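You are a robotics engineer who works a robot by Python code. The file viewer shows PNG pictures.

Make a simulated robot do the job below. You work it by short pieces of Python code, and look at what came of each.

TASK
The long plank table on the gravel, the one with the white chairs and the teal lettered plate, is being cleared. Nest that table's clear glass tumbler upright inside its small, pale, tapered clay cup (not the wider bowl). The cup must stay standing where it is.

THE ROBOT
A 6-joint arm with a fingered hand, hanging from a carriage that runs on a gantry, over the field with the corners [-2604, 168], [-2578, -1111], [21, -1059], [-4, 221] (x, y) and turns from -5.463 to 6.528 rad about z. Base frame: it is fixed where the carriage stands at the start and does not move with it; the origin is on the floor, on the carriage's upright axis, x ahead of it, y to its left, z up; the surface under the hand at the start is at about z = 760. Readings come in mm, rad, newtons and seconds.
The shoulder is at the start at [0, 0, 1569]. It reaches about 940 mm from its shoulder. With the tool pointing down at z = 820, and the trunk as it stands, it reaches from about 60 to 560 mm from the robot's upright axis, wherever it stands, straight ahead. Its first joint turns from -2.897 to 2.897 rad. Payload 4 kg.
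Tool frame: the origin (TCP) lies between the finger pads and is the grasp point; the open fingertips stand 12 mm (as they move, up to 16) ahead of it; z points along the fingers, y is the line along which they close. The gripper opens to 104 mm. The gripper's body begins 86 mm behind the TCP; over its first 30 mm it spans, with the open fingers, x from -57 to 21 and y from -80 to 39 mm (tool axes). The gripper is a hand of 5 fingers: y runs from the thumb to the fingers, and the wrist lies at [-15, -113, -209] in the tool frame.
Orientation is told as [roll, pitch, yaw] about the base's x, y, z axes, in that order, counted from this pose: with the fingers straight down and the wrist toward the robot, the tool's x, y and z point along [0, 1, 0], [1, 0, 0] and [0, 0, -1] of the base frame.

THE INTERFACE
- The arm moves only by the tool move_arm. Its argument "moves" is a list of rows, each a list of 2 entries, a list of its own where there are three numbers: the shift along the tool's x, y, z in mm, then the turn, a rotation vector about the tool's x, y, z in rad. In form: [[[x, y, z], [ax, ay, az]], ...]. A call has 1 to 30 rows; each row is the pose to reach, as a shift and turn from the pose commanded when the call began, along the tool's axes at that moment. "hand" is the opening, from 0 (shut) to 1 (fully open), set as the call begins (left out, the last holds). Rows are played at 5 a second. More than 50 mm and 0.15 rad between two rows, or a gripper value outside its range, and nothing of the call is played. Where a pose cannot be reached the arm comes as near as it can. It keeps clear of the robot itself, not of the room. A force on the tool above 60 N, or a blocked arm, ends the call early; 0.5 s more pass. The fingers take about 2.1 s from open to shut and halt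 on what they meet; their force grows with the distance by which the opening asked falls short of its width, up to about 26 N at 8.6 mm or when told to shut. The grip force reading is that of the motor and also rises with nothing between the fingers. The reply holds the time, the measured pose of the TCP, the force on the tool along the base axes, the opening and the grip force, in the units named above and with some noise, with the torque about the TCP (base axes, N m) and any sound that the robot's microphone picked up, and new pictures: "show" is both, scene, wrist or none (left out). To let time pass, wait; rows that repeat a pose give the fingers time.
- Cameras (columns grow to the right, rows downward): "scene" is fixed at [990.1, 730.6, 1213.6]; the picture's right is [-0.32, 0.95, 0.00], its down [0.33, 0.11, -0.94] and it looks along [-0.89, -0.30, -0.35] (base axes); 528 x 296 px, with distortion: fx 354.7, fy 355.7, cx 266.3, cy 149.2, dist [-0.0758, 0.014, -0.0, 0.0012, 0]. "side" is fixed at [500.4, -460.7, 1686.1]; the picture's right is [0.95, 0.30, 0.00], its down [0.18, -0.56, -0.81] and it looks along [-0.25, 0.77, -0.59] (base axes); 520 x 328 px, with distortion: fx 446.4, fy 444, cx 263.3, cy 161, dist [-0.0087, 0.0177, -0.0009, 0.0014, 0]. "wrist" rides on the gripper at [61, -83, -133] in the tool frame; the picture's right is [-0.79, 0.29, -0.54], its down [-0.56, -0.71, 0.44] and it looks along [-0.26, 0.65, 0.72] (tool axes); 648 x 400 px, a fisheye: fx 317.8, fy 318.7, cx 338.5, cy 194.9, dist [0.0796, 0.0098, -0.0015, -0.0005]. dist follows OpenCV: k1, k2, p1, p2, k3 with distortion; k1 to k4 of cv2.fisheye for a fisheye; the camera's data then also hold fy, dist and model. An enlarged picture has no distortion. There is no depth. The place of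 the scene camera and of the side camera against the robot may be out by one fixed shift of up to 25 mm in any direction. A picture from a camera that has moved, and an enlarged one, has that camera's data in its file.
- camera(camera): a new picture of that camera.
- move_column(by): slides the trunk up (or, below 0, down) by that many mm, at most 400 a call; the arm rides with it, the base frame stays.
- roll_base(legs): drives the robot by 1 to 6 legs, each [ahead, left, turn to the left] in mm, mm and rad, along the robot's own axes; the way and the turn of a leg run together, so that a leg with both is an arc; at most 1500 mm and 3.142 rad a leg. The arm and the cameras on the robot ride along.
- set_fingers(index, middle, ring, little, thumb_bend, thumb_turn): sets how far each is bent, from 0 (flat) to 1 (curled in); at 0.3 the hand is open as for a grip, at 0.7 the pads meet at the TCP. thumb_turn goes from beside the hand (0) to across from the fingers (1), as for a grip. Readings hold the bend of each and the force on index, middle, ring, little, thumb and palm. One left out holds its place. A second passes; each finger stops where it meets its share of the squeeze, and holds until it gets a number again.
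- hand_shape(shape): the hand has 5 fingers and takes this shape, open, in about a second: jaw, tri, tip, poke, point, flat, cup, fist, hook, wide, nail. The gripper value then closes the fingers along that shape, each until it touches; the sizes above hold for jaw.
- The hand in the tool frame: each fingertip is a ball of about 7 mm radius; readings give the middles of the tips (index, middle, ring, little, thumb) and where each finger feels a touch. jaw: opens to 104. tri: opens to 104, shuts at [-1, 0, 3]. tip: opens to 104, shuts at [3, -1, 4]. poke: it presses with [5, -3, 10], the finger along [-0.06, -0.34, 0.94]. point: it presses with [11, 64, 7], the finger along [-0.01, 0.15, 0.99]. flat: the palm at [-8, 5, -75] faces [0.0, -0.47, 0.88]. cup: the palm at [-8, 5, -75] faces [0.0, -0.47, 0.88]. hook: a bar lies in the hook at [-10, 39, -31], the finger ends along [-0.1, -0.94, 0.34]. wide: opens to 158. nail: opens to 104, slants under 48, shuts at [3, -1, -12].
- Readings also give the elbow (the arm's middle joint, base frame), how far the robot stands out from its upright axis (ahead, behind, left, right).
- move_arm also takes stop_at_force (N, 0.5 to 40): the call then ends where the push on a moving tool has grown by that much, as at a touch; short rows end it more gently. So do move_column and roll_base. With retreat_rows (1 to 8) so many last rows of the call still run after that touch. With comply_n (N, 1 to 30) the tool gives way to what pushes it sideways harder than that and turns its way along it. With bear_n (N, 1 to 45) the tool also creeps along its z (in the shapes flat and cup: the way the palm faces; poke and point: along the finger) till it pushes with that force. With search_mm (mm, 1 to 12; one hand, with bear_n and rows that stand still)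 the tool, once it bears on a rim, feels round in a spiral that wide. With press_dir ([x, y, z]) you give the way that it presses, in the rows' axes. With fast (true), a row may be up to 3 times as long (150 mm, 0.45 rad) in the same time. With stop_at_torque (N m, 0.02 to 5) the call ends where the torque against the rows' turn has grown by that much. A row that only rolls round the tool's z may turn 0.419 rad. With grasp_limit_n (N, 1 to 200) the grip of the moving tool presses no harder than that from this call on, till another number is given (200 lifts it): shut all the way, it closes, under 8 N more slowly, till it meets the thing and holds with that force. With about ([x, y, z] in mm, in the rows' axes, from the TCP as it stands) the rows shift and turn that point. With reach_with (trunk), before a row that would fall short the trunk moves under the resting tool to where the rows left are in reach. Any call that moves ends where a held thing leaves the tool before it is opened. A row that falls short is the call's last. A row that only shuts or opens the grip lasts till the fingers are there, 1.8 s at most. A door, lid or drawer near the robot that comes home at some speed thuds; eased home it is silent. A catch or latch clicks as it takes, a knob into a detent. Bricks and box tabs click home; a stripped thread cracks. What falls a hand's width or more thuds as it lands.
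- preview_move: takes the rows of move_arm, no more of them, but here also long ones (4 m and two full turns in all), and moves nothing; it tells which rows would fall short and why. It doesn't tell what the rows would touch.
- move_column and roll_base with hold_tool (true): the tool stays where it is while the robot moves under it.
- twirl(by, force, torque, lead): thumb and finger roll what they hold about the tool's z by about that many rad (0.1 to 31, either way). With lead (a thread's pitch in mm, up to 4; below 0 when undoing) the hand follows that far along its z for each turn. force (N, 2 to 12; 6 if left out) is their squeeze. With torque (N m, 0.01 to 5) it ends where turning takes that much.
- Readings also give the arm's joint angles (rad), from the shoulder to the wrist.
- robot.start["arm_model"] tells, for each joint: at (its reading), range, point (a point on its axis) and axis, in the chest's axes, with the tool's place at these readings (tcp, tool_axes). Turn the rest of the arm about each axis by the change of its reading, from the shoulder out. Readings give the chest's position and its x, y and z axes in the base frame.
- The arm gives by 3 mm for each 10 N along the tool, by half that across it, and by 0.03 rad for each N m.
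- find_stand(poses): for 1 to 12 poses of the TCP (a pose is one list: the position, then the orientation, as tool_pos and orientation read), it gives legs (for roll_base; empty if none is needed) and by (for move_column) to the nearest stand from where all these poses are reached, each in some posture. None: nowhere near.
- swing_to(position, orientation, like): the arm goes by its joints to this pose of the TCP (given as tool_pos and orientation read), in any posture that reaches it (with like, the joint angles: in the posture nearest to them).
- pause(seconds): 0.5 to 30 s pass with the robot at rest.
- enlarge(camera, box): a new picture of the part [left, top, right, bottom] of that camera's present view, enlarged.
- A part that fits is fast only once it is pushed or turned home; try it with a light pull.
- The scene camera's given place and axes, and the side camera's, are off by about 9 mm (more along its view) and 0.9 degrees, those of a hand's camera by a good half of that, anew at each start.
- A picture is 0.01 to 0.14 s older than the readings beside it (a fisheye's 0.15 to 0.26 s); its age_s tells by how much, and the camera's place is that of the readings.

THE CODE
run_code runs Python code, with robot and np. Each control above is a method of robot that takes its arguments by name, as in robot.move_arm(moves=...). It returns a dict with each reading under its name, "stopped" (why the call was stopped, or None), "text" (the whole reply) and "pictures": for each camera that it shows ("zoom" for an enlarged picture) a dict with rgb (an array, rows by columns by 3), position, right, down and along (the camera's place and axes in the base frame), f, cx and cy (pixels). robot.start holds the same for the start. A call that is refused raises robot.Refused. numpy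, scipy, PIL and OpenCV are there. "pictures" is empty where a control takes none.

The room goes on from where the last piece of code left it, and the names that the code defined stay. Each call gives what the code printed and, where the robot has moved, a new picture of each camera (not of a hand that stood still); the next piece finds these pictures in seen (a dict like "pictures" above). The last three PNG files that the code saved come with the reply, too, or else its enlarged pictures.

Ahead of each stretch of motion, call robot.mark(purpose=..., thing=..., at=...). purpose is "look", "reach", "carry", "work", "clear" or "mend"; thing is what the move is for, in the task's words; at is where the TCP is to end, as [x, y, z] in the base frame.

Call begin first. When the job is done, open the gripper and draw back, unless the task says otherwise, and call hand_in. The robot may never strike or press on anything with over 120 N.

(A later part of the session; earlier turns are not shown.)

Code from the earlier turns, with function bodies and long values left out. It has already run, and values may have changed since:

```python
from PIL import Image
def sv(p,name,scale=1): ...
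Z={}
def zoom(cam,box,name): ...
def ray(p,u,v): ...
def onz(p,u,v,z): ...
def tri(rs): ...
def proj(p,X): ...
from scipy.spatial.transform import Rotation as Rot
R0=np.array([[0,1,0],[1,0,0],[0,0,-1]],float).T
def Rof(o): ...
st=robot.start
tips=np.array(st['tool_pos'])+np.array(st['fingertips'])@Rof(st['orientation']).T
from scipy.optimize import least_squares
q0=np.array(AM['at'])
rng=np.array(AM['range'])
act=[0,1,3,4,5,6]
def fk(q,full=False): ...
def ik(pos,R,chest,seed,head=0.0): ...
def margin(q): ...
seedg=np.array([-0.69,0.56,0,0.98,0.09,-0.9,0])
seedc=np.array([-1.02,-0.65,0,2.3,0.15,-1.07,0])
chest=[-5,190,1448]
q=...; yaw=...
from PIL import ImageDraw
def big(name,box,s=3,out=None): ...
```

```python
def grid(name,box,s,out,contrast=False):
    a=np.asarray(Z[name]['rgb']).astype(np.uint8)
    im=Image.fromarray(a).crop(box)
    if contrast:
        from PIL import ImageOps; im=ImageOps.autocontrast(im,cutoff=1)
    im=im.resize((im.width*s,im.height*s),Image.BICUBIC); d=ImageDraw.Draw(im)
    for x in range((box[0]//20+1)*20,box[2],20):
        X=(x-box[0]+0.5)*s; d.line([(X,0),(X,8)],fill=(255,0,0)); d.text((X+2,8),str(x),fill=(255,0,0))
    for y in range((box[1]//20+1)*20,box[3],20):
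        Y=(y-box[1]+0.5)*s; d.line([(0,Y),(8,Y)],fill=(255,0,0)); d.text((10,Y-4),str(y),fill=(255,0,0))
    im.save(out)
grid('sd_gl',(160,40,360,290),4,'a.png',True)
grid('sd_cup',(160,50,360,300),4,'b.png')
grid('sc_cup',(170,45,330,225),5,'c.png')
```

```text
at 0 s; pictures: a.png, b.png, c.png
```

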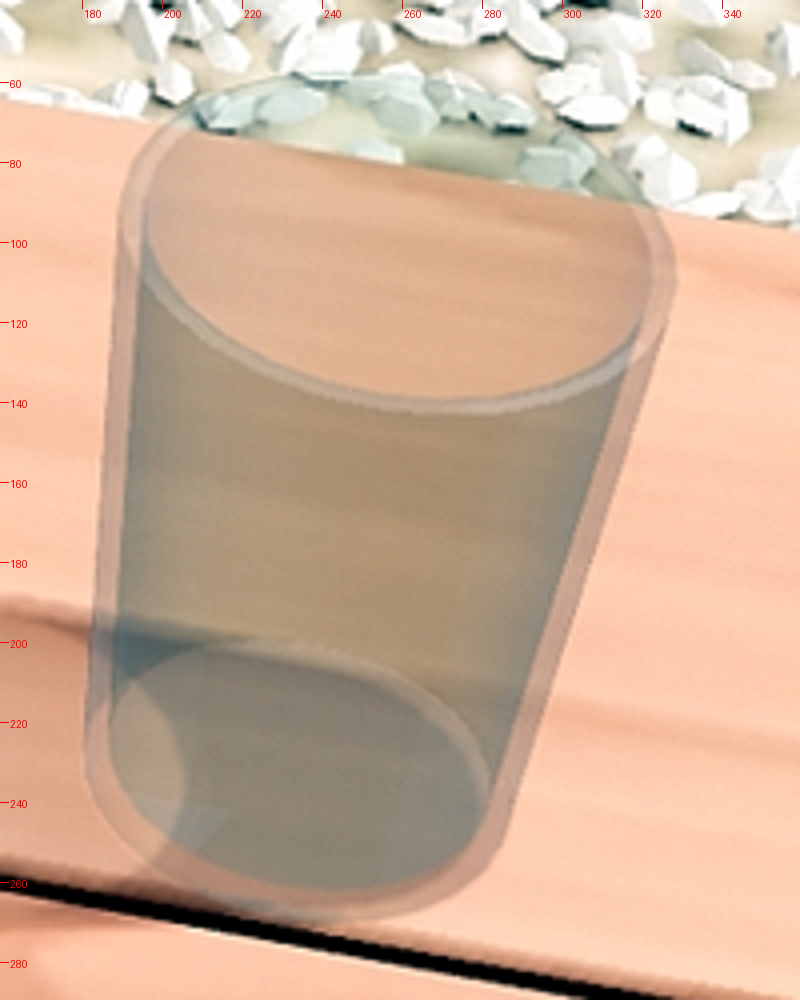

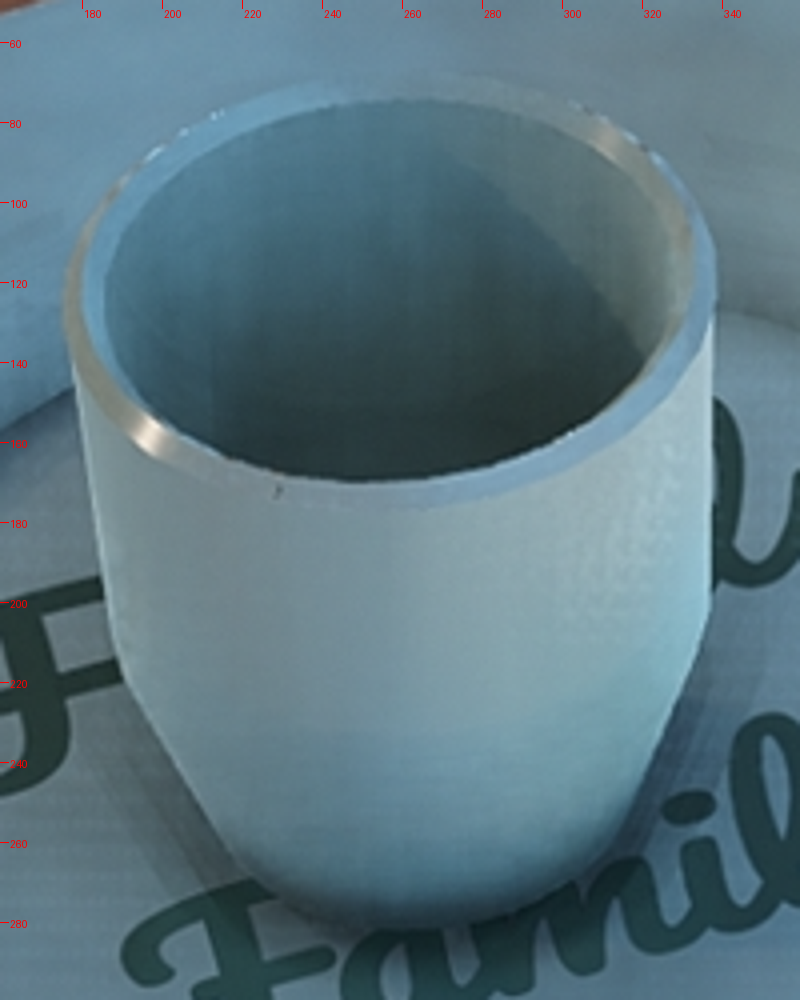

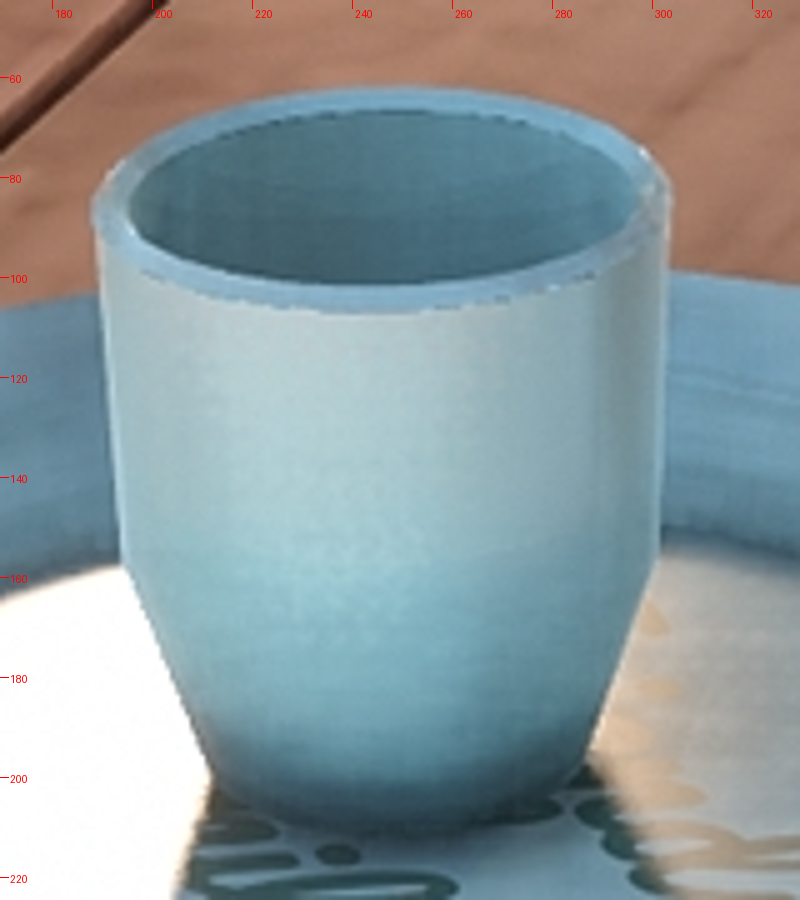

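```python
def cv(pts,box,s): return [(box[0]+x/s-0.5,box[1]+y/s-0.5) for x,y in pts]
CIRC=[] # (picture, camera, toolR, circle, points)
Rs=Rof(st['orientation'])
CIRC+=[(Z['sd_gl'],'side',None,'grim',cv([(118,215),(135,155),(678,280),(660,210),(640,350),(560,400),(450,416),(330,400),(220,357),(150,295)],(160,40),4)),
(Z['sd_gl'],'side',None,'gbase',cv([(84,750),(110,830),(190,890),(330,920),(440,900),(500,850)],(160,40),4)),
(Z['sd_cup'],'side',None,'crim',cv([(63,310),(85,225),(150,150),(220,112),(440,75),(580,103),(660,155),(716,260),(710,330),(650,415),(560,478),(400,510),(280,500),(150,458),(85,385)],(160,50),4)),
(Z['sd_cup'],'side',None,'cin',cv([(104,300),(150,200),(250,135),(400,100),(560,130),(650,200),(680,270)],(160,50),4)),
(Z['sc_cup'],'scene',None,'crim',cv([(91,215),(130,155),(240,105),(400,87),(550,107),(645,152),(673,200),(640,250),(510,300),(360,314),(220,300),(120,255)],(170,45),5)),
(Z['sc_cup'],'scene',None,'cin',cv([(130,215),(170,162),(270,123),(400,109),(530,124),(610,160),(636,200)],(170,45),5)),
(Z['sc_gl'],'scene',None,'grim',[(163,92),(180,57),(220,36),(260,31),(310,40),(345,65),(358,95),(340,130),(300,148),(260,152),(210,142),(175,118)]),
(Z['wr_gl'],'wrist',Rs,'grim',[(310,125),(325,103),(355,98),(410,116),(470,165),(505,215),(515,255),(500,285),(470,290),(420,276),(360,230),(322,175)]),
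(Z['wr_gl'],'wrist',Rs,'gbase',[(188,385),(250,472),(300,490),(330,478)]),
(Z['sd_plate'],'side',None,'plate',[(78,180),(100,110),(170,58),(270,39),(370,65),(425,115),(442,165),(420,225),(350,277),(260,296),(160,280),(95,228)]),
(Z['sc_cup'],'scene',None,'plate',[(47,195),(80,143),(150,112),(330,104),(410,127),(456,180),(430,228),(340,263),(240,273),(130,257),(65,225)]),
(Z['wr_plate'],'wrist',Rs,'plate',[(92,260),(112,150),(170,72),(290,27),(400,57),(455,97),(110,380),(175,500),(380,612),(480,580),(545,505)])]
PTS=[(Z['sc_hand'],'scene',None,tips[0],(305,226)),(Z['sc_hand'],'scene',None,tips[1],(254,229)),(Z['sc_hand'],'scene',None,tips[2],(204,215)),(Z['sc_hand'],'scene',None,tips[3],(153,165)),
(Z['sd_hand'],'side',None,tips[4],(151,185)),(Z['sd_hand'],'side',None,tips[3],(306,235)),(Z['sd_hand'],'side',None,tips[2],(334,246)),
(Z['wr_tips'],'wrist',Rs,tips[0],(210,245)),(Z['wr_tips'],'wrist',Rs,tips[1],(395,383)),(Z['wr_thumb'],'wrist',Rs,tips[4],(287,285))]
def corr(p,cam,Rt,x):
    p=dict(p)
    i={'scene':0,'side':6,'wrist':12}[cam]
    dt=x[i:i+3].copy(); dr=x[i+3:i+6]/1000
    if cam=='wrist': dt=Rt@dt; dr=Rt@dr
    else: dt=dt+x[18:21]
    M=Rot.from_rotvec(dr).as_matrix()
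    p['position']=np.array(p['position'])+dt
    for k in ('right','down','along'): p[k]=M@np.array(p[k])
    return p
def circles(x):
    g=x[21:27];c=x[27:32];pl=x[32:36]
    return {'grim':(g[0],g[1],g[2],g[3]),'gbase':(g[0],g[1],g[4],g[5]),'crim':(c[0],c[1],c[2],c[3]),'cin':(c[0],c[1],c[2],c[4]),'plate':tuple(pl)}
TH=np.linspace(0,2*np.pi,241)
def cdist(p,C,pts):
    cx,cy,cz,r=C; out=[]
    P=proj(p,np.stack([cx+r*np.cos(TH),cy+r*np.sin(TH),cz+0*TH],1)); A=P[:-1];B=P[1:];D=B-A
    for u in pts:
        u=np.array(u,float); t=np.clip(((u-A)*D).sum(1)/(D*D).sum(1),0,1); e=u-(A+t[:,None]*D); n=np.linalg.norm(e,axis=1); k=n.argmin()
        out.append(n[k]*np.sign(D[k,0]*e[k,1]-D[k,1]*e[k,0]))
    return np.array(out)*np.linalg.norm(np.array(C[:3])-p['position'])/p['f']
def res(x,verbose=False):
    r=[x[0:3]/6,x[3:6]/9,x[6:9]/6,x[9:12]/9,x[12:15]/3.5,x[15:18]/5.5,x[18:21]/12,[(x[25]-760)/8]]
    Cs=circles(x)
    for p,cam,Rt,n,pts in CIRC:
        e=cdist(corr(p,cam,Rt,x),Cs[n],pts); r.append(e/(1.5 if n=='plate' else 0.8))
        if verbose: print(cam,n,e)
    for p,cam,Rt,X,u in PTS:
        pc=corr(p,cam,Rt,x); e=(proj(pc,X)[0]-u)*np.linalg.norm(X-pc['position'])/pc['f']; r.append(e/1.5)
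        if verbose: print(cam,e)
    return np.concatenate(r)
x0=np.r_[np.zeros(21),513,622,855,34,765,27,135,392,851,38,33,135,392,785,135]
def solve(x0):
    r=least_squares(res,x0); x=r.x; res(x,True); sd=np.sqrt(np.diag(np.linalg.inv(r.jac.T@r.jac)))
    print('cams',x[:21]); print(circles(x)); print('sd',sd[21:]); return x
XB=solve(x0)
```

```text
side grim [ 0.07  0.23  0.29  0.92 -0.85 -0.42 -0.32 -0.23  0.22  0.05]
side gbase [-0.14  0.53  0.54  0.13  0.29  0.63]
side crim [-0.18 -0.07  0.25 -0.04 -0.25  0.15 -0.07 -0.39 -0.19 -0.26  0.37 -0.28 -0.53  0.5  -0.14]
side cin [ 0.24 -0.02 -0.36  0.06  0.08  0.04  0.48]
scene crim [-0.05 -0.04  0.94  1.09  0.53 -0.22 -0.22  0.16  0.34  0.37  0.46 -0.15]
scene cin [ 0.08 -0.62 -0.23 -0.03 -0.11 -0.39  0.08]
scene grim [-0.04 -0.66 -0.23  0.12  0.46 -0.22 -0.22 -0.04 -0.22 -0.09  0.09 -0.01]
wrist grim [ 0.18  0.19  0.14  0.42 -0.06 -0.27 -0.52 -0.1   0.11  0.92  0.61 -0.16]
wrist gbase [-1.54 -0.48  0.14 -0.03]
side plate [-0.92  1.11  1.83  1.16 -1.75 -2.83  0.13  1.12  1.02  0.    0.35 -1.18]
scene plate [ 0.53 -0.29  0.14 -0.78 -0.44 -0.46  1.64  0.02 -0.47 -1.37 -0.36]
wrist plate [-0.08  1.42  0.44  0.23  0.11 -0.05 -0.35 -1.11  0.11  0.38  0.54]
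scene [0.22 1.  ]
scene [ 0.37 -0.66]
scene [0.16 0.07]
scene [0.19 0.31]
side [-0.33 -0.54]
side [-0.57 -0.13]
side [-0.16 -0.26]
wrist [-0.21  0.99]
wrist [0.05 0.12]
wrist [ 1.14 -0.38]
cams [ -0.53   0.09   3.65  -3.56   3.6  -14.48   0.37   1.59  -5.21  -2.01   0.87  -4.01  -2.91  -5.59  -1.01   3.92   7.03  -4.77  -0.63   6.75  -6.24]
{'grim': (np.float64(512.0562323423089), np.float64(624.3128044965106), np.float64(850.7213586360373), np.float64(33.89851725825755)), 'gbase': (np.float64(512.0562323423089), np.float64(624.3128044965106), np.float64(762.190346749515), np.float64(26.816351559994764)), 'crim': (np.float64(132.61301477046933), np.float64(402.6728874964803), np.float64(846.0488191177467), np.float64(38.50636833835741)), 'cin': (np.float64(132.61301477046933), np.float64(402.6728874964803), np.float64(846.0488191177467), np.float64(33.31746664039363)), 'plate': (np.float64(136.47742438996926), np.float64(407.8753032916943), np.float64(782.9540397443707), np.float64(136.03146698933745))}
sd [2.8  2.   1.63 0.24 2.06 0.5  1.26 1.22 1.32 0.29 0.35 1.36 1.31 1.66 0.74]
at 0 s; pictures: none, as the robot has not moved
```

```python
def rows_from(pos,R,poses):
    out=[]
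    for P,Rn in poses:
        out.append([list(map(float,R.T@(np.array(P)-pos))),list(map(float,Rot.from_matrix(R.T@Rn).as_rotvec()))])
    return out
def ease(n,a=0.25):
    t=np.linspace(0,1,2001); v=np.minimum(1,np.minimum(t,1-t)/a+0.12); s=np.cumsum(v); s=(s-s[0])/(s[-1]-s[0])
    return np.interp(np.arange(1,n+1)/n,t,s)
P0=np.array(st['tool_pos']); P1=np.array([516,434,1022.])
poses=[];q=q0
for s in ease(15):
    yaw=0.66*(1-(1-s)**2.2)
    P=P0+(P1-P0)*s
    poses.append((P,Rof([0,0,yaw])))
    q,e=ik(P,Rof([0,0,yaw]),[0,0,1569.6],q); print(P,round(yaw,2),q,round(e,1))
rows1=rows_from(P0,Rof([0,0,0]),poses)
print(robot.preview_move(moves=rows1)['text'])
```

```text
[   1.26  550.2  1039.43] 0.03 [-1.92  0.88  0.    0.37  1.47 -0.96  0.53] 5.8
[  23.9   545.09 1038.66] 0.09 [-1.88  0.82  0.    0.48  1.47 -0.94  0.41] 14.6
[  58.14  537.36 1037.5 ] 0.17 [-1.81  0.69  0.    0.74  1.47 -0.92  0.22] 20.9
[ 101.1   527.66 1036.05] 0.27 [-1.73  0.54  0.    1.05  1.47 -0.93 -0.02] 13.7
[ 144.57  517.85 1034.57] 0.35 [-1.65  0.47  0.    1.22  1.45 -0.95 -0.2 ] 0.0
[ 188.04  508.04 1033.1 ] 0.43 [-1.54  0.4   0.    1.32  1.31 -0.98 -0.25] 0.0
[ 231.51  498.22 1031.63] 0.49 [-1.42  0.36  0.    1.38  1.14 -1.01 -0.26] 0.0
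[ 274.98  488.41 1030.16] 0.54 [-1.29  0.33  0.    1.41  0.94 -1.04 -0.23] 0.0
[ 318.45  478.6  1028.69] 0.58 [-1.16  0.33  0.    1.41  0.73 -1.05 -0.18] 0.0
[ 361.92  468.78 1027.22] 0.62 [-1.03  0.34  0.    1.37  0.52 -1.05 -0.12] 0.0
[ 405.38  458.97 1025.74] 0.64 [-0.92  0.38  0.    1.3   0.33 -1.04 -0.06] 0.0
[ 448.32  449.28 1024.29] 0.65 [-0.81  0.44  0.    1.2   0.18 -1.   -0.02] 0.0
[ 482.47  441.57 1023.14] 0.66 [-0.74  0.51  0.    1.1   0.09 -0.96 -0.01] 0.0
[ 505.03  436.48 1022.37] 0.66 [-0.7   0.55  0.    1.02  0.04 -0.92  0.  ] 0.0
[ 516.  434. 1022.] 0.66 [-0.68  0.58  0.    0.97  0.02 -0.9   0.  ] 0.0
would fall short: row 1, 2, 3, 4, 5, 6, 7, 8, 9, 10, 11, 12, 13, 14, 15 (row 1: joint 4 at its end (1 is at the shoulder); short by 9.0 mm and 0.017 rad; another posture of the arm reaches the last pose; with reach_with the robot looks for a place from which the rows are in reach)
fingertips at the last pose, as now bent (base frame): [[555.0, 479.0, 1019.0], [569.0, 463.0, 1018.0], [582.0, 447.0, 1022.0], [593.0, 425.0, 1040.0], [469.0, 399.0, 1020.0]]
at 0 s; pictures: scene, wrist, side
```

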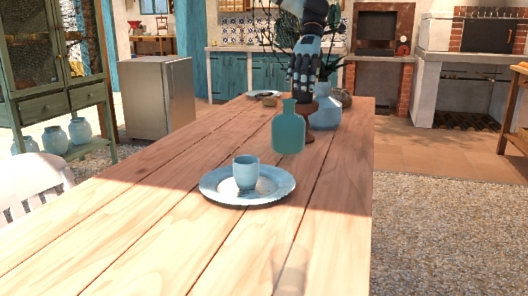

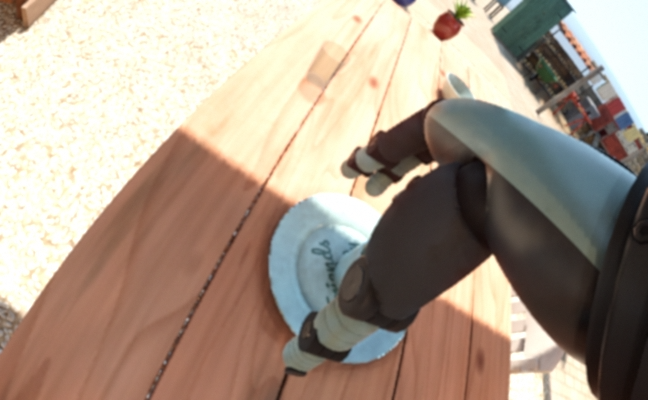

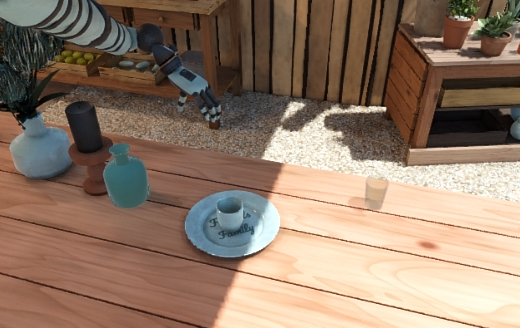

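```python
q1,e=ik(P1,Rof([0,0,0.66]),[0,0,1569.6],seedg)
poses=[];prev=(P0,Rof([0,0,0]))
pa,Ra=fk(q0); off=P0-(pa+[0,0,1569.6])
for s in ease(16):
    q=q0+(q1-q0)*s; p,R=fk(q); p=p+[0,0,1569.6]+off*(1-s)
    print(p,Rot.from_matrix(R@R0.T).as_euler('xyz'),round(np.linalg.norm(p-prev[0]),1),round(np.linalg.norm(Rot.from_matrix(R@prev[1].T).as_rotvec()),3))
    prev=(p,R);poses.append(prev)
rows1=rows_from(P0,Rof([0,0,0]),poses)
print(robot.preview_move(moves=rows1)['text'])
```

```text
[   0.21  557.33 1037.34] [-0.    0.01  0.01] 11.3 0.015
[  20.73  565.91 1032.65] [-0.01  0.03  0.03] 22.7 0.03
[  52.34  576.88 1026.31] [-0.01  0.05  0.07] 34.1 0.044
[  94.41  587.51 1019.38] [-0.02  0.08  0.12] 43.9 0.055
[ 138.88  594.12 1013.73] [-0.01  0.11  0.17] 45.3 0.055
[ 183.88  596.13 1009.57] [-0.    0.12  0.22] 45.2 0.054
[ 228.92  593.46 1006.85] [0.01 0.13 0.27] 45.2 0.054
[ 273.5   586.08 1005.5 ] [0.02 0.13 0.32] 45.2 0.053
[ 317.13  574.04 1005.41] [0.03 0.13 0.38] 45.3 0.054
[ 359.28  557.43 1006.5 ] [0.04 0.11 0.43] 45.3 0.055
[ 399.43  536.41 1008.62] [0.04 0.09 0.48] 45.4 0.056
[ 437.11  511.23 1011.65] [0.04 0.07 0.54] 45.4 0.057
[ 470.69  483.23 1015.3 ] [0.03 0.04 0.59] 43.9 0.057
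[ 494.44  459.4  1018.52] [0.02 0.02 0.62] 33.8 0.045
[ 509.1   442.58 1020.82] [0.01 0.01 0.65] 22.4 0.031
[ 516.  434. 1022.] [-0.    0.    0.66] 11.1 0.015
every row is in reach
fingertips at the last pose, as now bent (base frame): [[555.0, 479.0, 1019.0], [569.0, 463.0, 1018.0], [582.0, 447.0, 1022.0], [593.0, 425.0, 1040.0], [469.0, 399.0, 1020.0]]
at 0 s; pictures: scene, wrist, side
```

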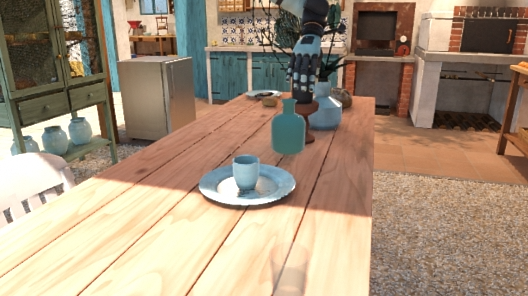

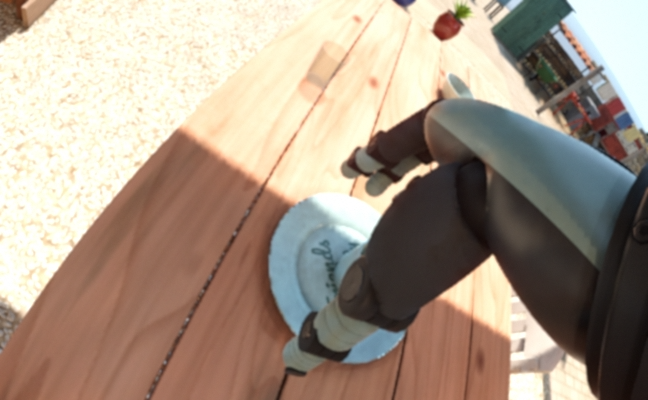

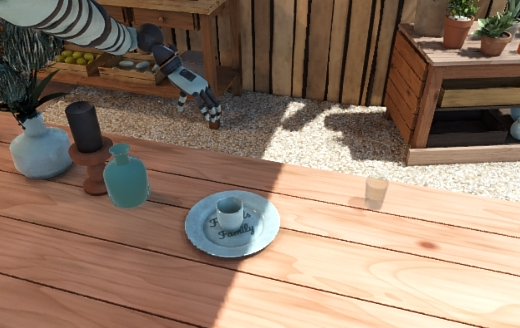

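```python
robot.mark(purpose='reach',thing='clear glass tumbler',at=[512,624,843])
r=robot.hand_shape(shape='tri'); print(r['text'])
r=robot.move_arm(moves=rows1,hand=1.0); print(r['text'])
```

```text
time_s: 0.9
tool_pos: [-9.8, 552.7, 1039.9]
orientation: [-0.002, -0.001, -0.001]
contact_force: [-0.9, -0.1, 0.3]
moment: [-0.02, -0.02, 0.02]
grip_width: 103.6
finger_force: 0.1
shape: tri
bend: [0.3, 0.3, 0.92, 0.92, 0.3, 0.98]
finger forces: [0.0, 0.0, 0.0, 0.0, 0.0, 0.0]
fingertips: [[11.4, 57.6, 3.9], [-9.5, 59.2, 4.4], [-26.5, -8.4, -50.5], [-41.9, -11.0, -54.6], [0.9, -59.4, 1.6]]
joint angles: [-1.936, 0.913, 0.0, 0.319, 1.461, -0.97, 0.581]
elbow: [-115.5, 299.2, 1366.2]
trunk travel left (down, up): [-520.0, 78.0]
robot x, y, heading: [-0.7, -0.2, -0.003]
stands out: [263.0, 248.0, 633.0, 97.0]
chest position: [0.1, -0.4, 1569.6]
chest axes: [[1.0, 0.0, 0.0], [0.0, 1.0, 0.0], [0.0, 0.0, 1.0]]
time_s: 4.6
tool_pos: [515.2, 433.0, 1020.8]
orientation: [0.001, 0.0, 0.655]
contact_force: [-0.1, -0.1, -0.4]
moment: [0.04, 0.0, 0.02]
grip_width: 103.6
finger_force: 0.1
shape: tri
bend: [0.3, 0.3, 0.95, 0.96, 0.3, 0.98]
finger forces: [0.1, 0.1, 0.1, 0.1, 0.1, 0.0]
fingertips: [[11.4, 57.6, 3.9], [-9.5, 59.2, 4.4], [-26.3, -8.1, -54.9], [-41.7, -9.8, -61.5], [-0.1, -59.7, 2.3]]
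joint angles: [-0.684, 0.579, 0.0, 0.963, 0.024, -0.901, 0.005]
elbow: [187.6, 150.1, 1275.5]
joints allow a turn about the tool's z of: [0.698, -0.698]
trunk travel left (down, up): [-520.0, 78.0]
robot x, y, heading: [-0.7, -0.2, -0.003]
stands out: [588.0, 100.0, 489.0, 100.0]
chest position: [0.1, -0.4, 1569.6]
chest axes: [[1.0, 0.0, 0.0], [0.0, 1.0, 0.0], [0.0, 0.0, 1.0]]
at 5 s; pictures: scene, wrist, side
```

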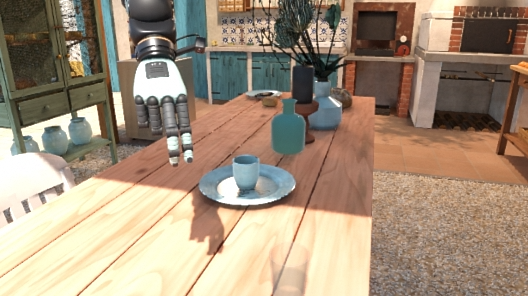

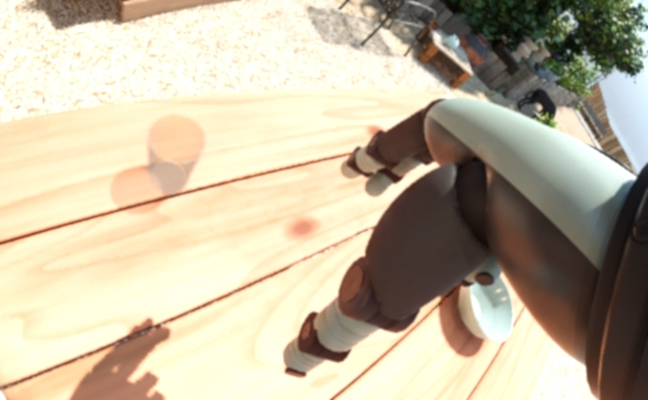

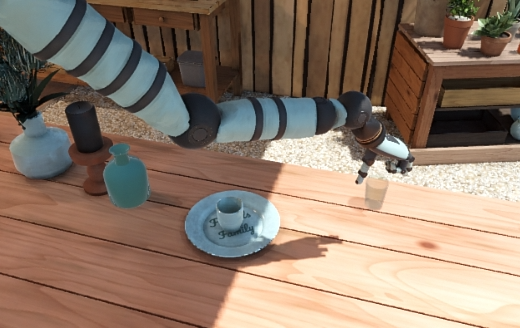

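```python
rA=r
RA=Rof(r['orientation']); tipsA=np.array(r['tool_pos'])+np.array(r['fingertips'])@RA.T
import io,contextlib
def zq(cam,box,name):
    p=robot.enlarge(camera=cam,box=box)['pictures']['zoom']; Z[name]=p; sv(p,name+'.png'); return p
zq('wrist',[125,105,225,205],'wr_glA')
zq('scene',[150,125,215,175],'sc_handA')
zq('side',[345,140,425,195],'sd_handA')
print(proj(corr(Z['sc_handA'],'scene',None,XB),tipsA))
print(proj(corr(Z['sd_handA'],'side',None,XB),tipsA))
```

```text
[[307.49 199.45]
 [224.2  214.14]
 [111.25 -72.89]
 [ 47.37 -93.77]
 [211.44  65.5 ]]
[[340.59 167.64]
 [373.2  196.89]
 [277.44 136.53]
 [299.19 146.17]
 [105.04 242.43]]
at 5 s; pictures: wr_glA.png, sc_handA.png, sd_handA.png
```

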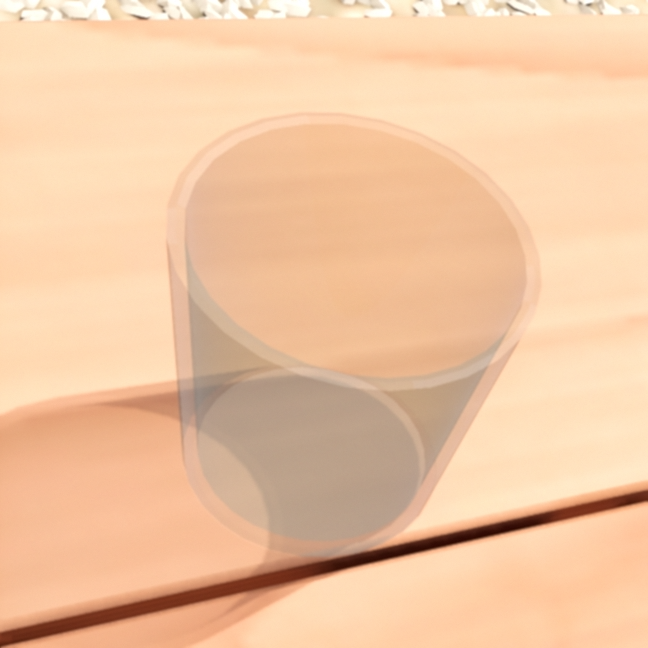

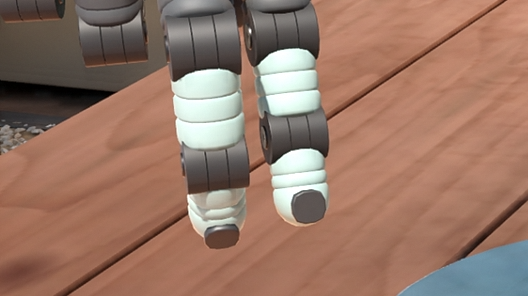

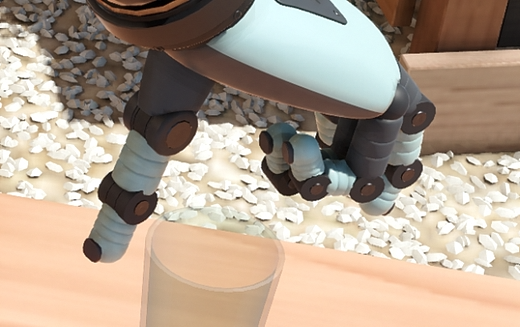

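```python
CIRC+=[(Z['wr_glA'],'wrist',RA,'grim',[(167,215),(190,160),(250,123),(320,112),(400,125),(480,168),(530,230),(541,285),(520,335),(470,375),(400,391),(320,378),(240,342),(185,285)]),
(Z['wr_glA'],'wrist',RA,'gbase',[(184,465),(205,510),(250,543),(320,559),(385,545),(420,512)])]
PTS+=[(Z['sc_handA'],'scene',None,tipsA[0],(300,198)),(Z['sc_handA'],'scene',None,tipsA[1],(218,219)),(Z['sd_handA'],'side',None,tipsA[4],(108,244)),(Z['sd_handA'],'side',None,tipsA[1],(377,199))]
with contextlib.redirect_stdout(io.StringIO()): XB=solve(XB)
print({k:np.array(v) for k,v in circles(XB).items()})
G=np.array(circles(XB)['grim'][:3])
d=G[:2]-np.array(rA['tool_pos'][:2]); print(d)
r=robot.roll_base(legs=[[-4,float(d[1]),0]]); print(r['text'])
```

```text
{'grim': array([511.28, 624.09, 851.76,  33.7 ]), 'gbase': array([511.28, 624.09, 763.34,  26.95]), 'crim': array([132.36, 403.07, 846.73,  38.4 ]), 'cin': array([132.36, 403.07, 846.73,  33.22]), 'plate': array([136.24, 408.31, 783.83, 135.7 ])}
[ -3.92 191.09]
time_s: 6.3
tool_pos: [510.8, 627.7, 1019.4]
orientation: [0.001, 0.002, 0.655]
contact_force: [-0.1, 0.7, 0.6]
moment: [0.01, -0.01, 0.0]
grip_width: 103.6
finger_force: 0.1
shape: tri
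bend: [0.3, 0.3, 0.95, 0.96, 0.3, 0.98]
finger forces: [0.0, 0.0, 0.0, 0.0, 0.0, 0.0]
fingertips: [[11.4, 57.6, 3.9], [-9.5, 59.2, 4.4], [-26.3, -8.1, -54.9], [-41.7, -9.8, -61.5], [-0.1, -59.7, 2.3]]
joint angles: [-0.684, 0.579, 0.0, 0.963, 0.026, -0.901, 0.005]
elbow: [182.1, 343.4, 1274.4]
trunk travel left (down, up): [-520.0, 78.0]
robot x, y, heading: [-2.8, 193.0, 0.002]
stands out: [588.0, 100.0, 489.0, 100.0]
chest position: [-3.4, 192.5, 1570.1]
chest axes: [[1.0, 0.0017, 0.0], [-0.0017, 1.0, 0.0], [0.0, 0.0, 1.0]]
at 6 s; pictures: scene, wrist, side
```

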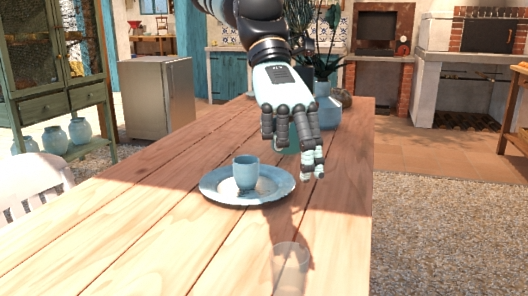

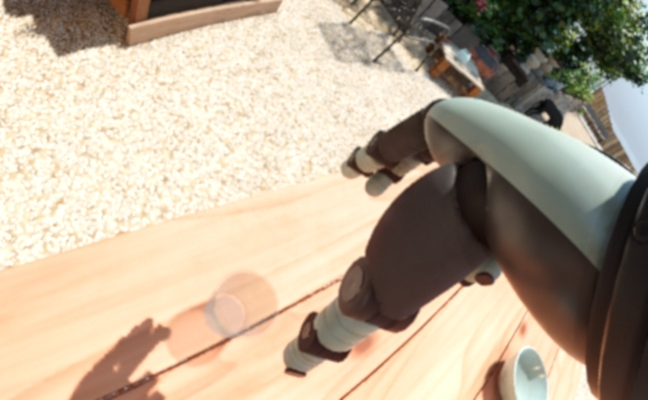

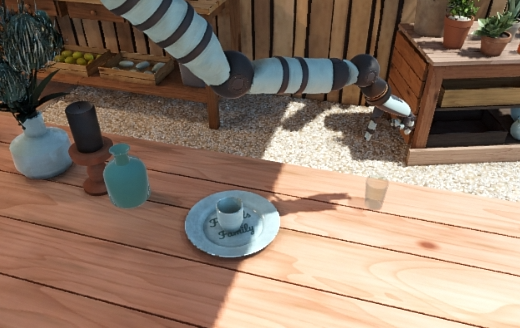

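```python
r=robot.move_column(by=-122); print(r['text'])
rB=r; RB=Rof(r['orientation']); tipsB=np.array(r['tool_pos'])+np.array(r['fingertips'])@RB.T
zq('wrist',[215,190,385,360],'wr_glB')
zq('scene',[250,205,350,275],'sc_handB')
zq('side',[345,140,425,215],'sd_handB')
print(proj(corr(Z['sc_handB'],'scene',None,XB),tipsB))
print(proj(corr(Z['sd_handB'],'side',None,XB),tipsB))
def overlay(name,cam,Rt,circs,pts=(),s=2,out=None):
    p=corr(Z[name],cam,Rt,XB)
    im=Image.fromarray(np.asarray(p['rgb']).astype(np.uint8)); im=im.resize((im.width*s,im.height*s),Image.BICUBIC); d=ImageDraw.Draw(im)
    for C in circs:
        P=proj(p,np.stack([C[0]+C[3]*np.cos(TH[::6]),C[1]+C[3]*np.sin(TH[::6]),C[2]+0*TH[::6]],1))
        for u,v in (P+0.5)*s: d.ellipse([u-1.2,v-1.2,u+1.2,v+1.2],fill=(255,0,0))
    for X in pts:
        u,v=(proj(p,X)[0]+0.5)*s; d.ellipse([u-3,v-3,u+3,v+3],outline=(0,255,0))
    im.save(out or name+'.png')
Cs=circles(XB)
overlay('wr_glB','wrist',RB,[Cs['grim'],Cs['gbase']],tipsB)
overlay('sc_handB','scene',None,[Cs['grim'],Cs['gbase']],tipsB)
overlay('sd_handB','side',None,[Cs['grim'],Cs['gbase']],tipsB)
```

```text
time_s: 8.4
tool_pos: [511.5, 627.8, 898.2]
orientation: [0.001, 0.002, 0.655]
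contact_force: [0.3, 0.1, 0.7]
moment: [-0.01, -0.01, -0.02]
grip_width: 103.6
finger_force: 0.1
shape: tri
bend: [0.3, 0.3, 0.95, 0.96, 0.3, 0.98]
finger forces: [0.0, 0.1, 0.0, 0.0, 0.1, 0.0]
fingertips: [[11.4, 57.6, 3.9], [-9.5, 59.2, 4.4], [-26.3, -8.1, -54.9], [-41.7, -9.8, -61.5], [-0.1, -59.7, 2.3]]
joint angles: [-0.684, 0.579, 0.0, 0.962, 0.024, -0.899, 0.005]
elbow: [181.0, 345.0, 1155.8]
trunk travel left (down, up): [-398.0, 200.0]
robot x, y, heading: [-2.8, 193.5, 0.002]
stands out: [587.0, 100.0, 488.0, 100.0]
chest position: [-2.9, 194.2, 1448.9]
chest axes: [[1.0, 0.0017, -0.0001], [-0.0017, 1.0, 0.0], [0.0001, 0.0, 1.0]]
[[326.21 192.01]
 [273.99 208.62]
 [159.14 -23.49]
 [118.13 -34.79]
 [172.31  33.02]]
[[301.57 102.16]
 [321.2  119.7 ]
 [262.91  81.89]
 [275.87  87.42]
 [158.67 146.4 ]]
at 8 s; pictures: scene, wrist, side, wr_glB.png, sc_handB.png, sd_handB.png
```

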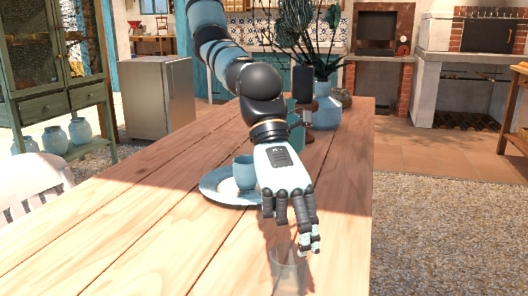

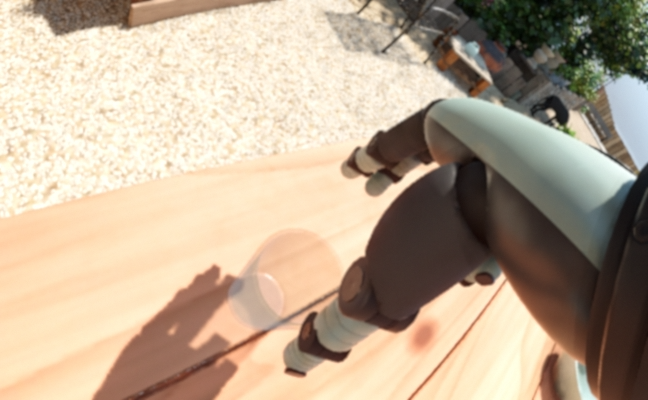

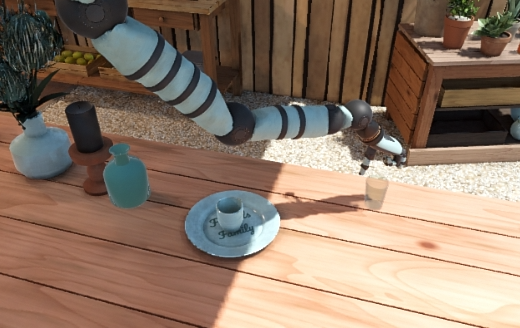

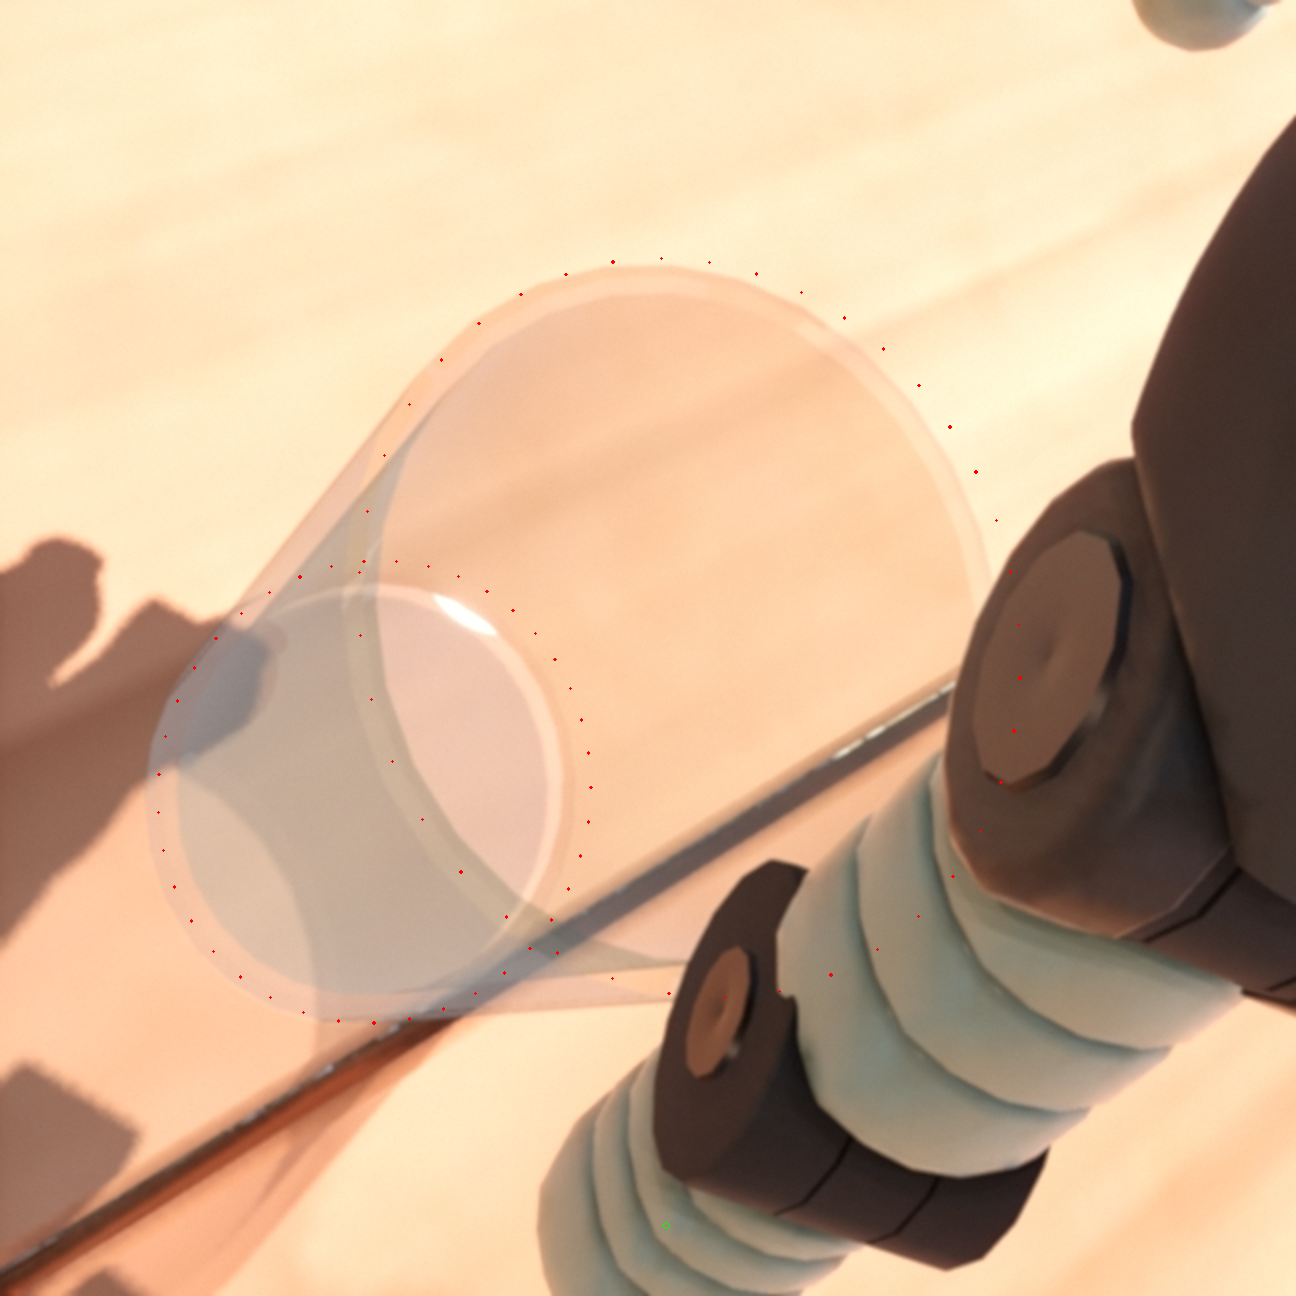

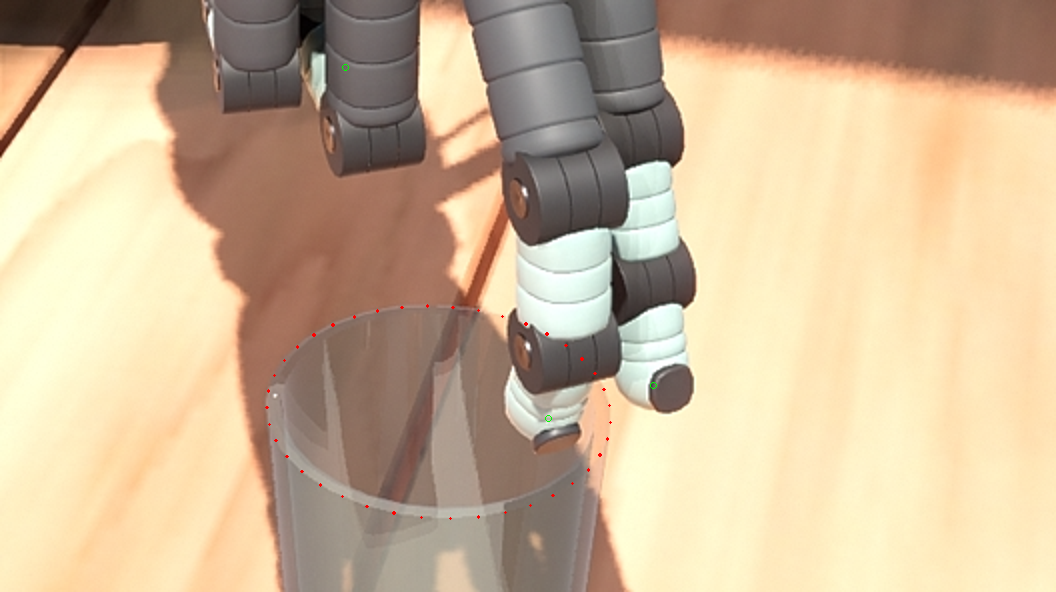

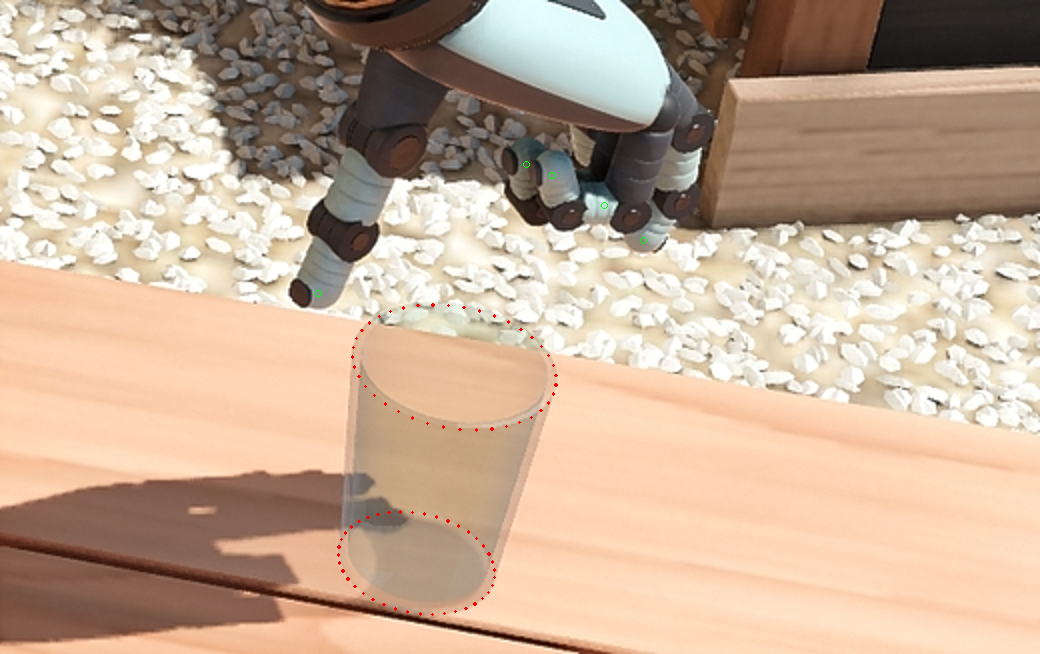

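```python
h=lambda pts:[(x/2-0.5,y/2-0.5) for x,y in pts]
CIRC+=[(Z['wr_glB'],'wrist',RB,'grim',h([(430,365),(520,295),(640,264),(760,285),(860,345),(940,440),(988,560),(345,600),(360,720),(420,830),(500,915),(610,985)])),
(Z['wr_glB'],'wrist',RB,'gbase',h([(147,790),(165,700),(175,910),(250,995),(330,1020),(577,790)]))]
PTS+=[(Z['sc_handB'],'scene',None,tipsB[0],(326,187)),(Z['sc_handB'],'scene',None,tipsB[1],(272,206)),(Z['sd_handB'],'side',None,tipsB[4],(157,144)),(Z['sd_handB'],'side',None,tipsB[1],(323,116))]
with contextlib.redirect_stdout(io.StringIO()): XB=solve(XB)
print({k:np.array(v) for k,v in circles(XB).items()})
G=np.array(circles(XB)['grim'][:3])
Pn=np.array(rB['tool_pos']); Rg=Rof([0,0,0.655])
Pg=np.array([G[0],G[1],G[2]-3.8])-Rg@np.array([0.3,-0.3,0])
print(Pg)
poses=[]
for s in ease(5,0.35):
    P=Pn+(Pg-Pn)*np.array([min(1,s*1.6),min(1,s*1.6),s]); poses.append((P,Rg))
r=robot.move_arm(moves=rows_from(Pn,RB,poses),hand=0.86); print(r['text'])
rC=r
ok=r['stopped'] is None and np.linalg.norm(np.array(r['tool_pos'])-Pg)<3
if ok:
    r=robot.move_arm(moves=[[[0,0,0],[0,0,0]]],hand=0.0,grasp_limit_n=10); print(r['text'])
rD=r
zq('scene',[250,225,350,296],'sc_D'); zq('side',[345,150,425,215],'sd_D'); zq('wrist',[220,150,440,370],'wr_D')
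```

```text
{'grim': array([511.12, 624.29, 850.21,  33.73]), 'gbase': array([511.12, 624.29, 761.43,  27.16]), 'crim': array([132.13, 402.46, 846.4 ,  38.44]), 'cin': array([132.13, 402.46, 846.4 ,  33.27]), 'plate': array([135.95, 407.55, 783.35, 135.87])}
[511.54 624.23 846.41]
time_s: 9.7
tool_pos: [509.7, 625.9, 847.6]
orientation: [0.001, 0.002, 0.655]
contact_force: [0.2, -0.3, -0.1]
moment: [0.0, -0.03, -0.03]
grip_width: 88.9
finger_force: 0.1
shape: tri
bend: [0.36, 0.36, 0.95, 0.96, 0.36, 0.98]
finger forces: [0.1, 0.0, 0.0, 0.1, 0.0, 0.1]
fingertips: [[11.5, 52.0, 3.7], [-10.5, 51.6, 3.9], [-26.7, -7.4, -55.8], [-41.8, -9.9, -61.8], [0.0, -52.3, 2.2]]
joint angles: [-0.681, 0.623, 0.0, 0.724, 0.017, -0.705, 0.01]
elbow: [188.2, 348.0, 1165.1]
joints allow a turn about the tool's z of: [0.524, -0.349]
trunk travel left (down, up): [-398.0, 200.0]
robot x, y, heading: [-2.8, 193.5, 0.002]
stands out: [585.0, 100.0, 483.0, 100.0]
chest position: [-3.0, 194.1, 1448.8]
chest axes: [[1.0, 0.0017, -0.0001], [-0.0017, 1.0, -0.0001], [0.0001, 0.0001, 1.0]]
time_s: 13.4
tool_pos: [509.9, 626.0, 847.8]
orientation: [0.001, 0.002, 0.655]
contact_force: [0.1, 0.5, 0.5]
mean force: [-0.05, 0.16, 0.02]
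moment: [-0.03, -0.01, 0.0]
grip_width: 0.0
finger_force: 9.8
shape: tri
bend: [0.7, 0.71, 0.95, 0.96, 0.7, 1.0]
finger forces: [0.0, 0.0, 0.0, 0.0, 0.0, 0.0]
fingertips: [[6.2, 3.7, 4.1], [-9.6, 2.4, 4.1], [-26.7, -7.4, -55.8], [-42.6, -9.9, -62.4], [0.1, -6.3, 3.0]]
joint angles: [-0.681, 0.623, 0.0, 0.726, 0.017, -0.707, 0.01]
elbow: [188.2, 348.0, 1165.1]
joints allow a turn about the tool's z of: [0.524, -0.349]
trunk travel left (down, up): [-398.0, 200.0]
robot x, y, heading: [-2.8, 193.5, 0.002]
stands out: [571.0, 100.0, 472.0, 100.0]
chest position: [-2.9, 194.2, 1448.8]
chest axes: [[1.0, 0.0017, 0.0], [-0.0017, 1.0, 0.0], [0.0, 0.0, 1.0]]
at 14 s; pictures: scene, wrist, side, sc_D.png, sd_D.png, wr_D.png
```

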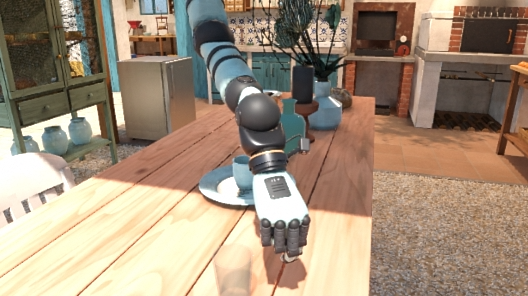

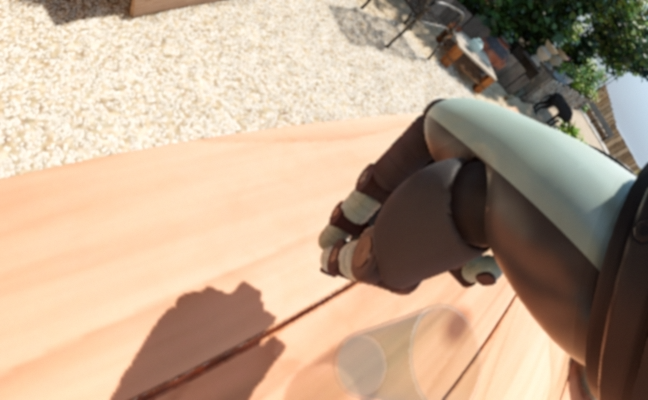

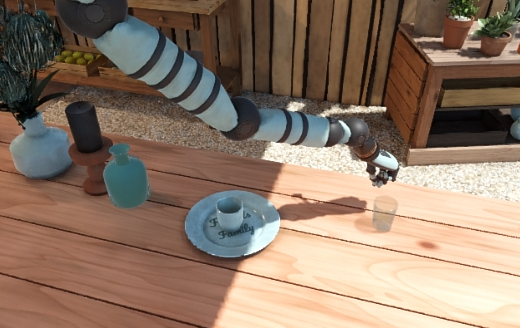

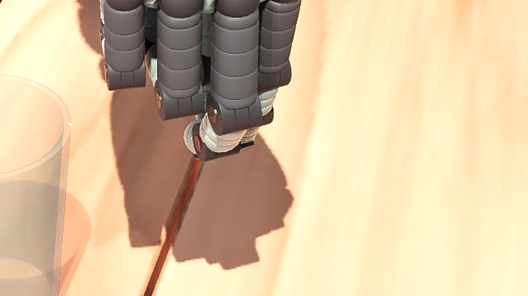

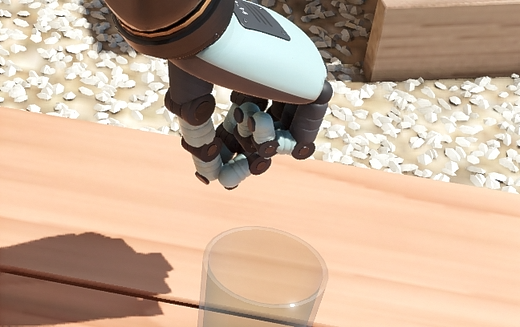

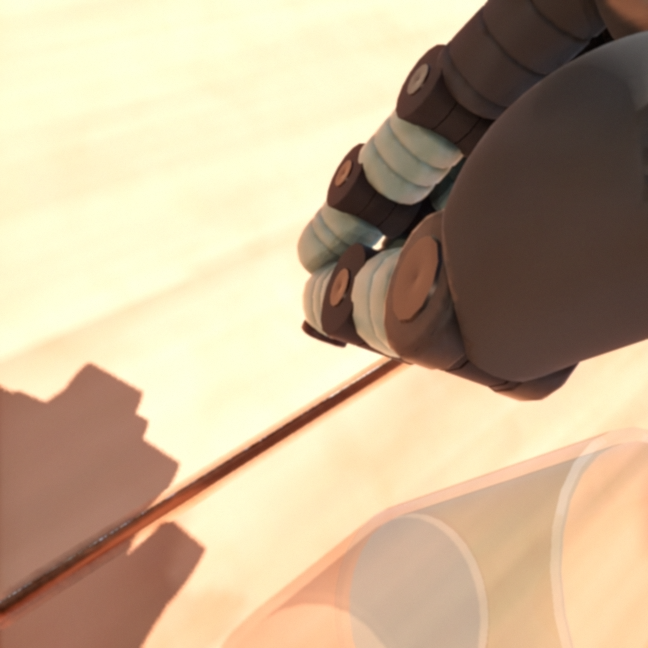

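```python
zq('side',[355,185,415,240],'sd_glE'); zq('scene',[195,235,275,296],'sc_glE'); zq('wrist',[325,260,505,400],'wr_glE')
grid('sd_glE',(160,40,380,310),4,'a.png',True)
grid('sc_glE',(130,20,400,296),4,'b.png',True)
grid('wr_glE',(0,0,648,648),2,'c.png',True)
```

```text
at 14 s; pictures: a.png, b.png, c.png
```

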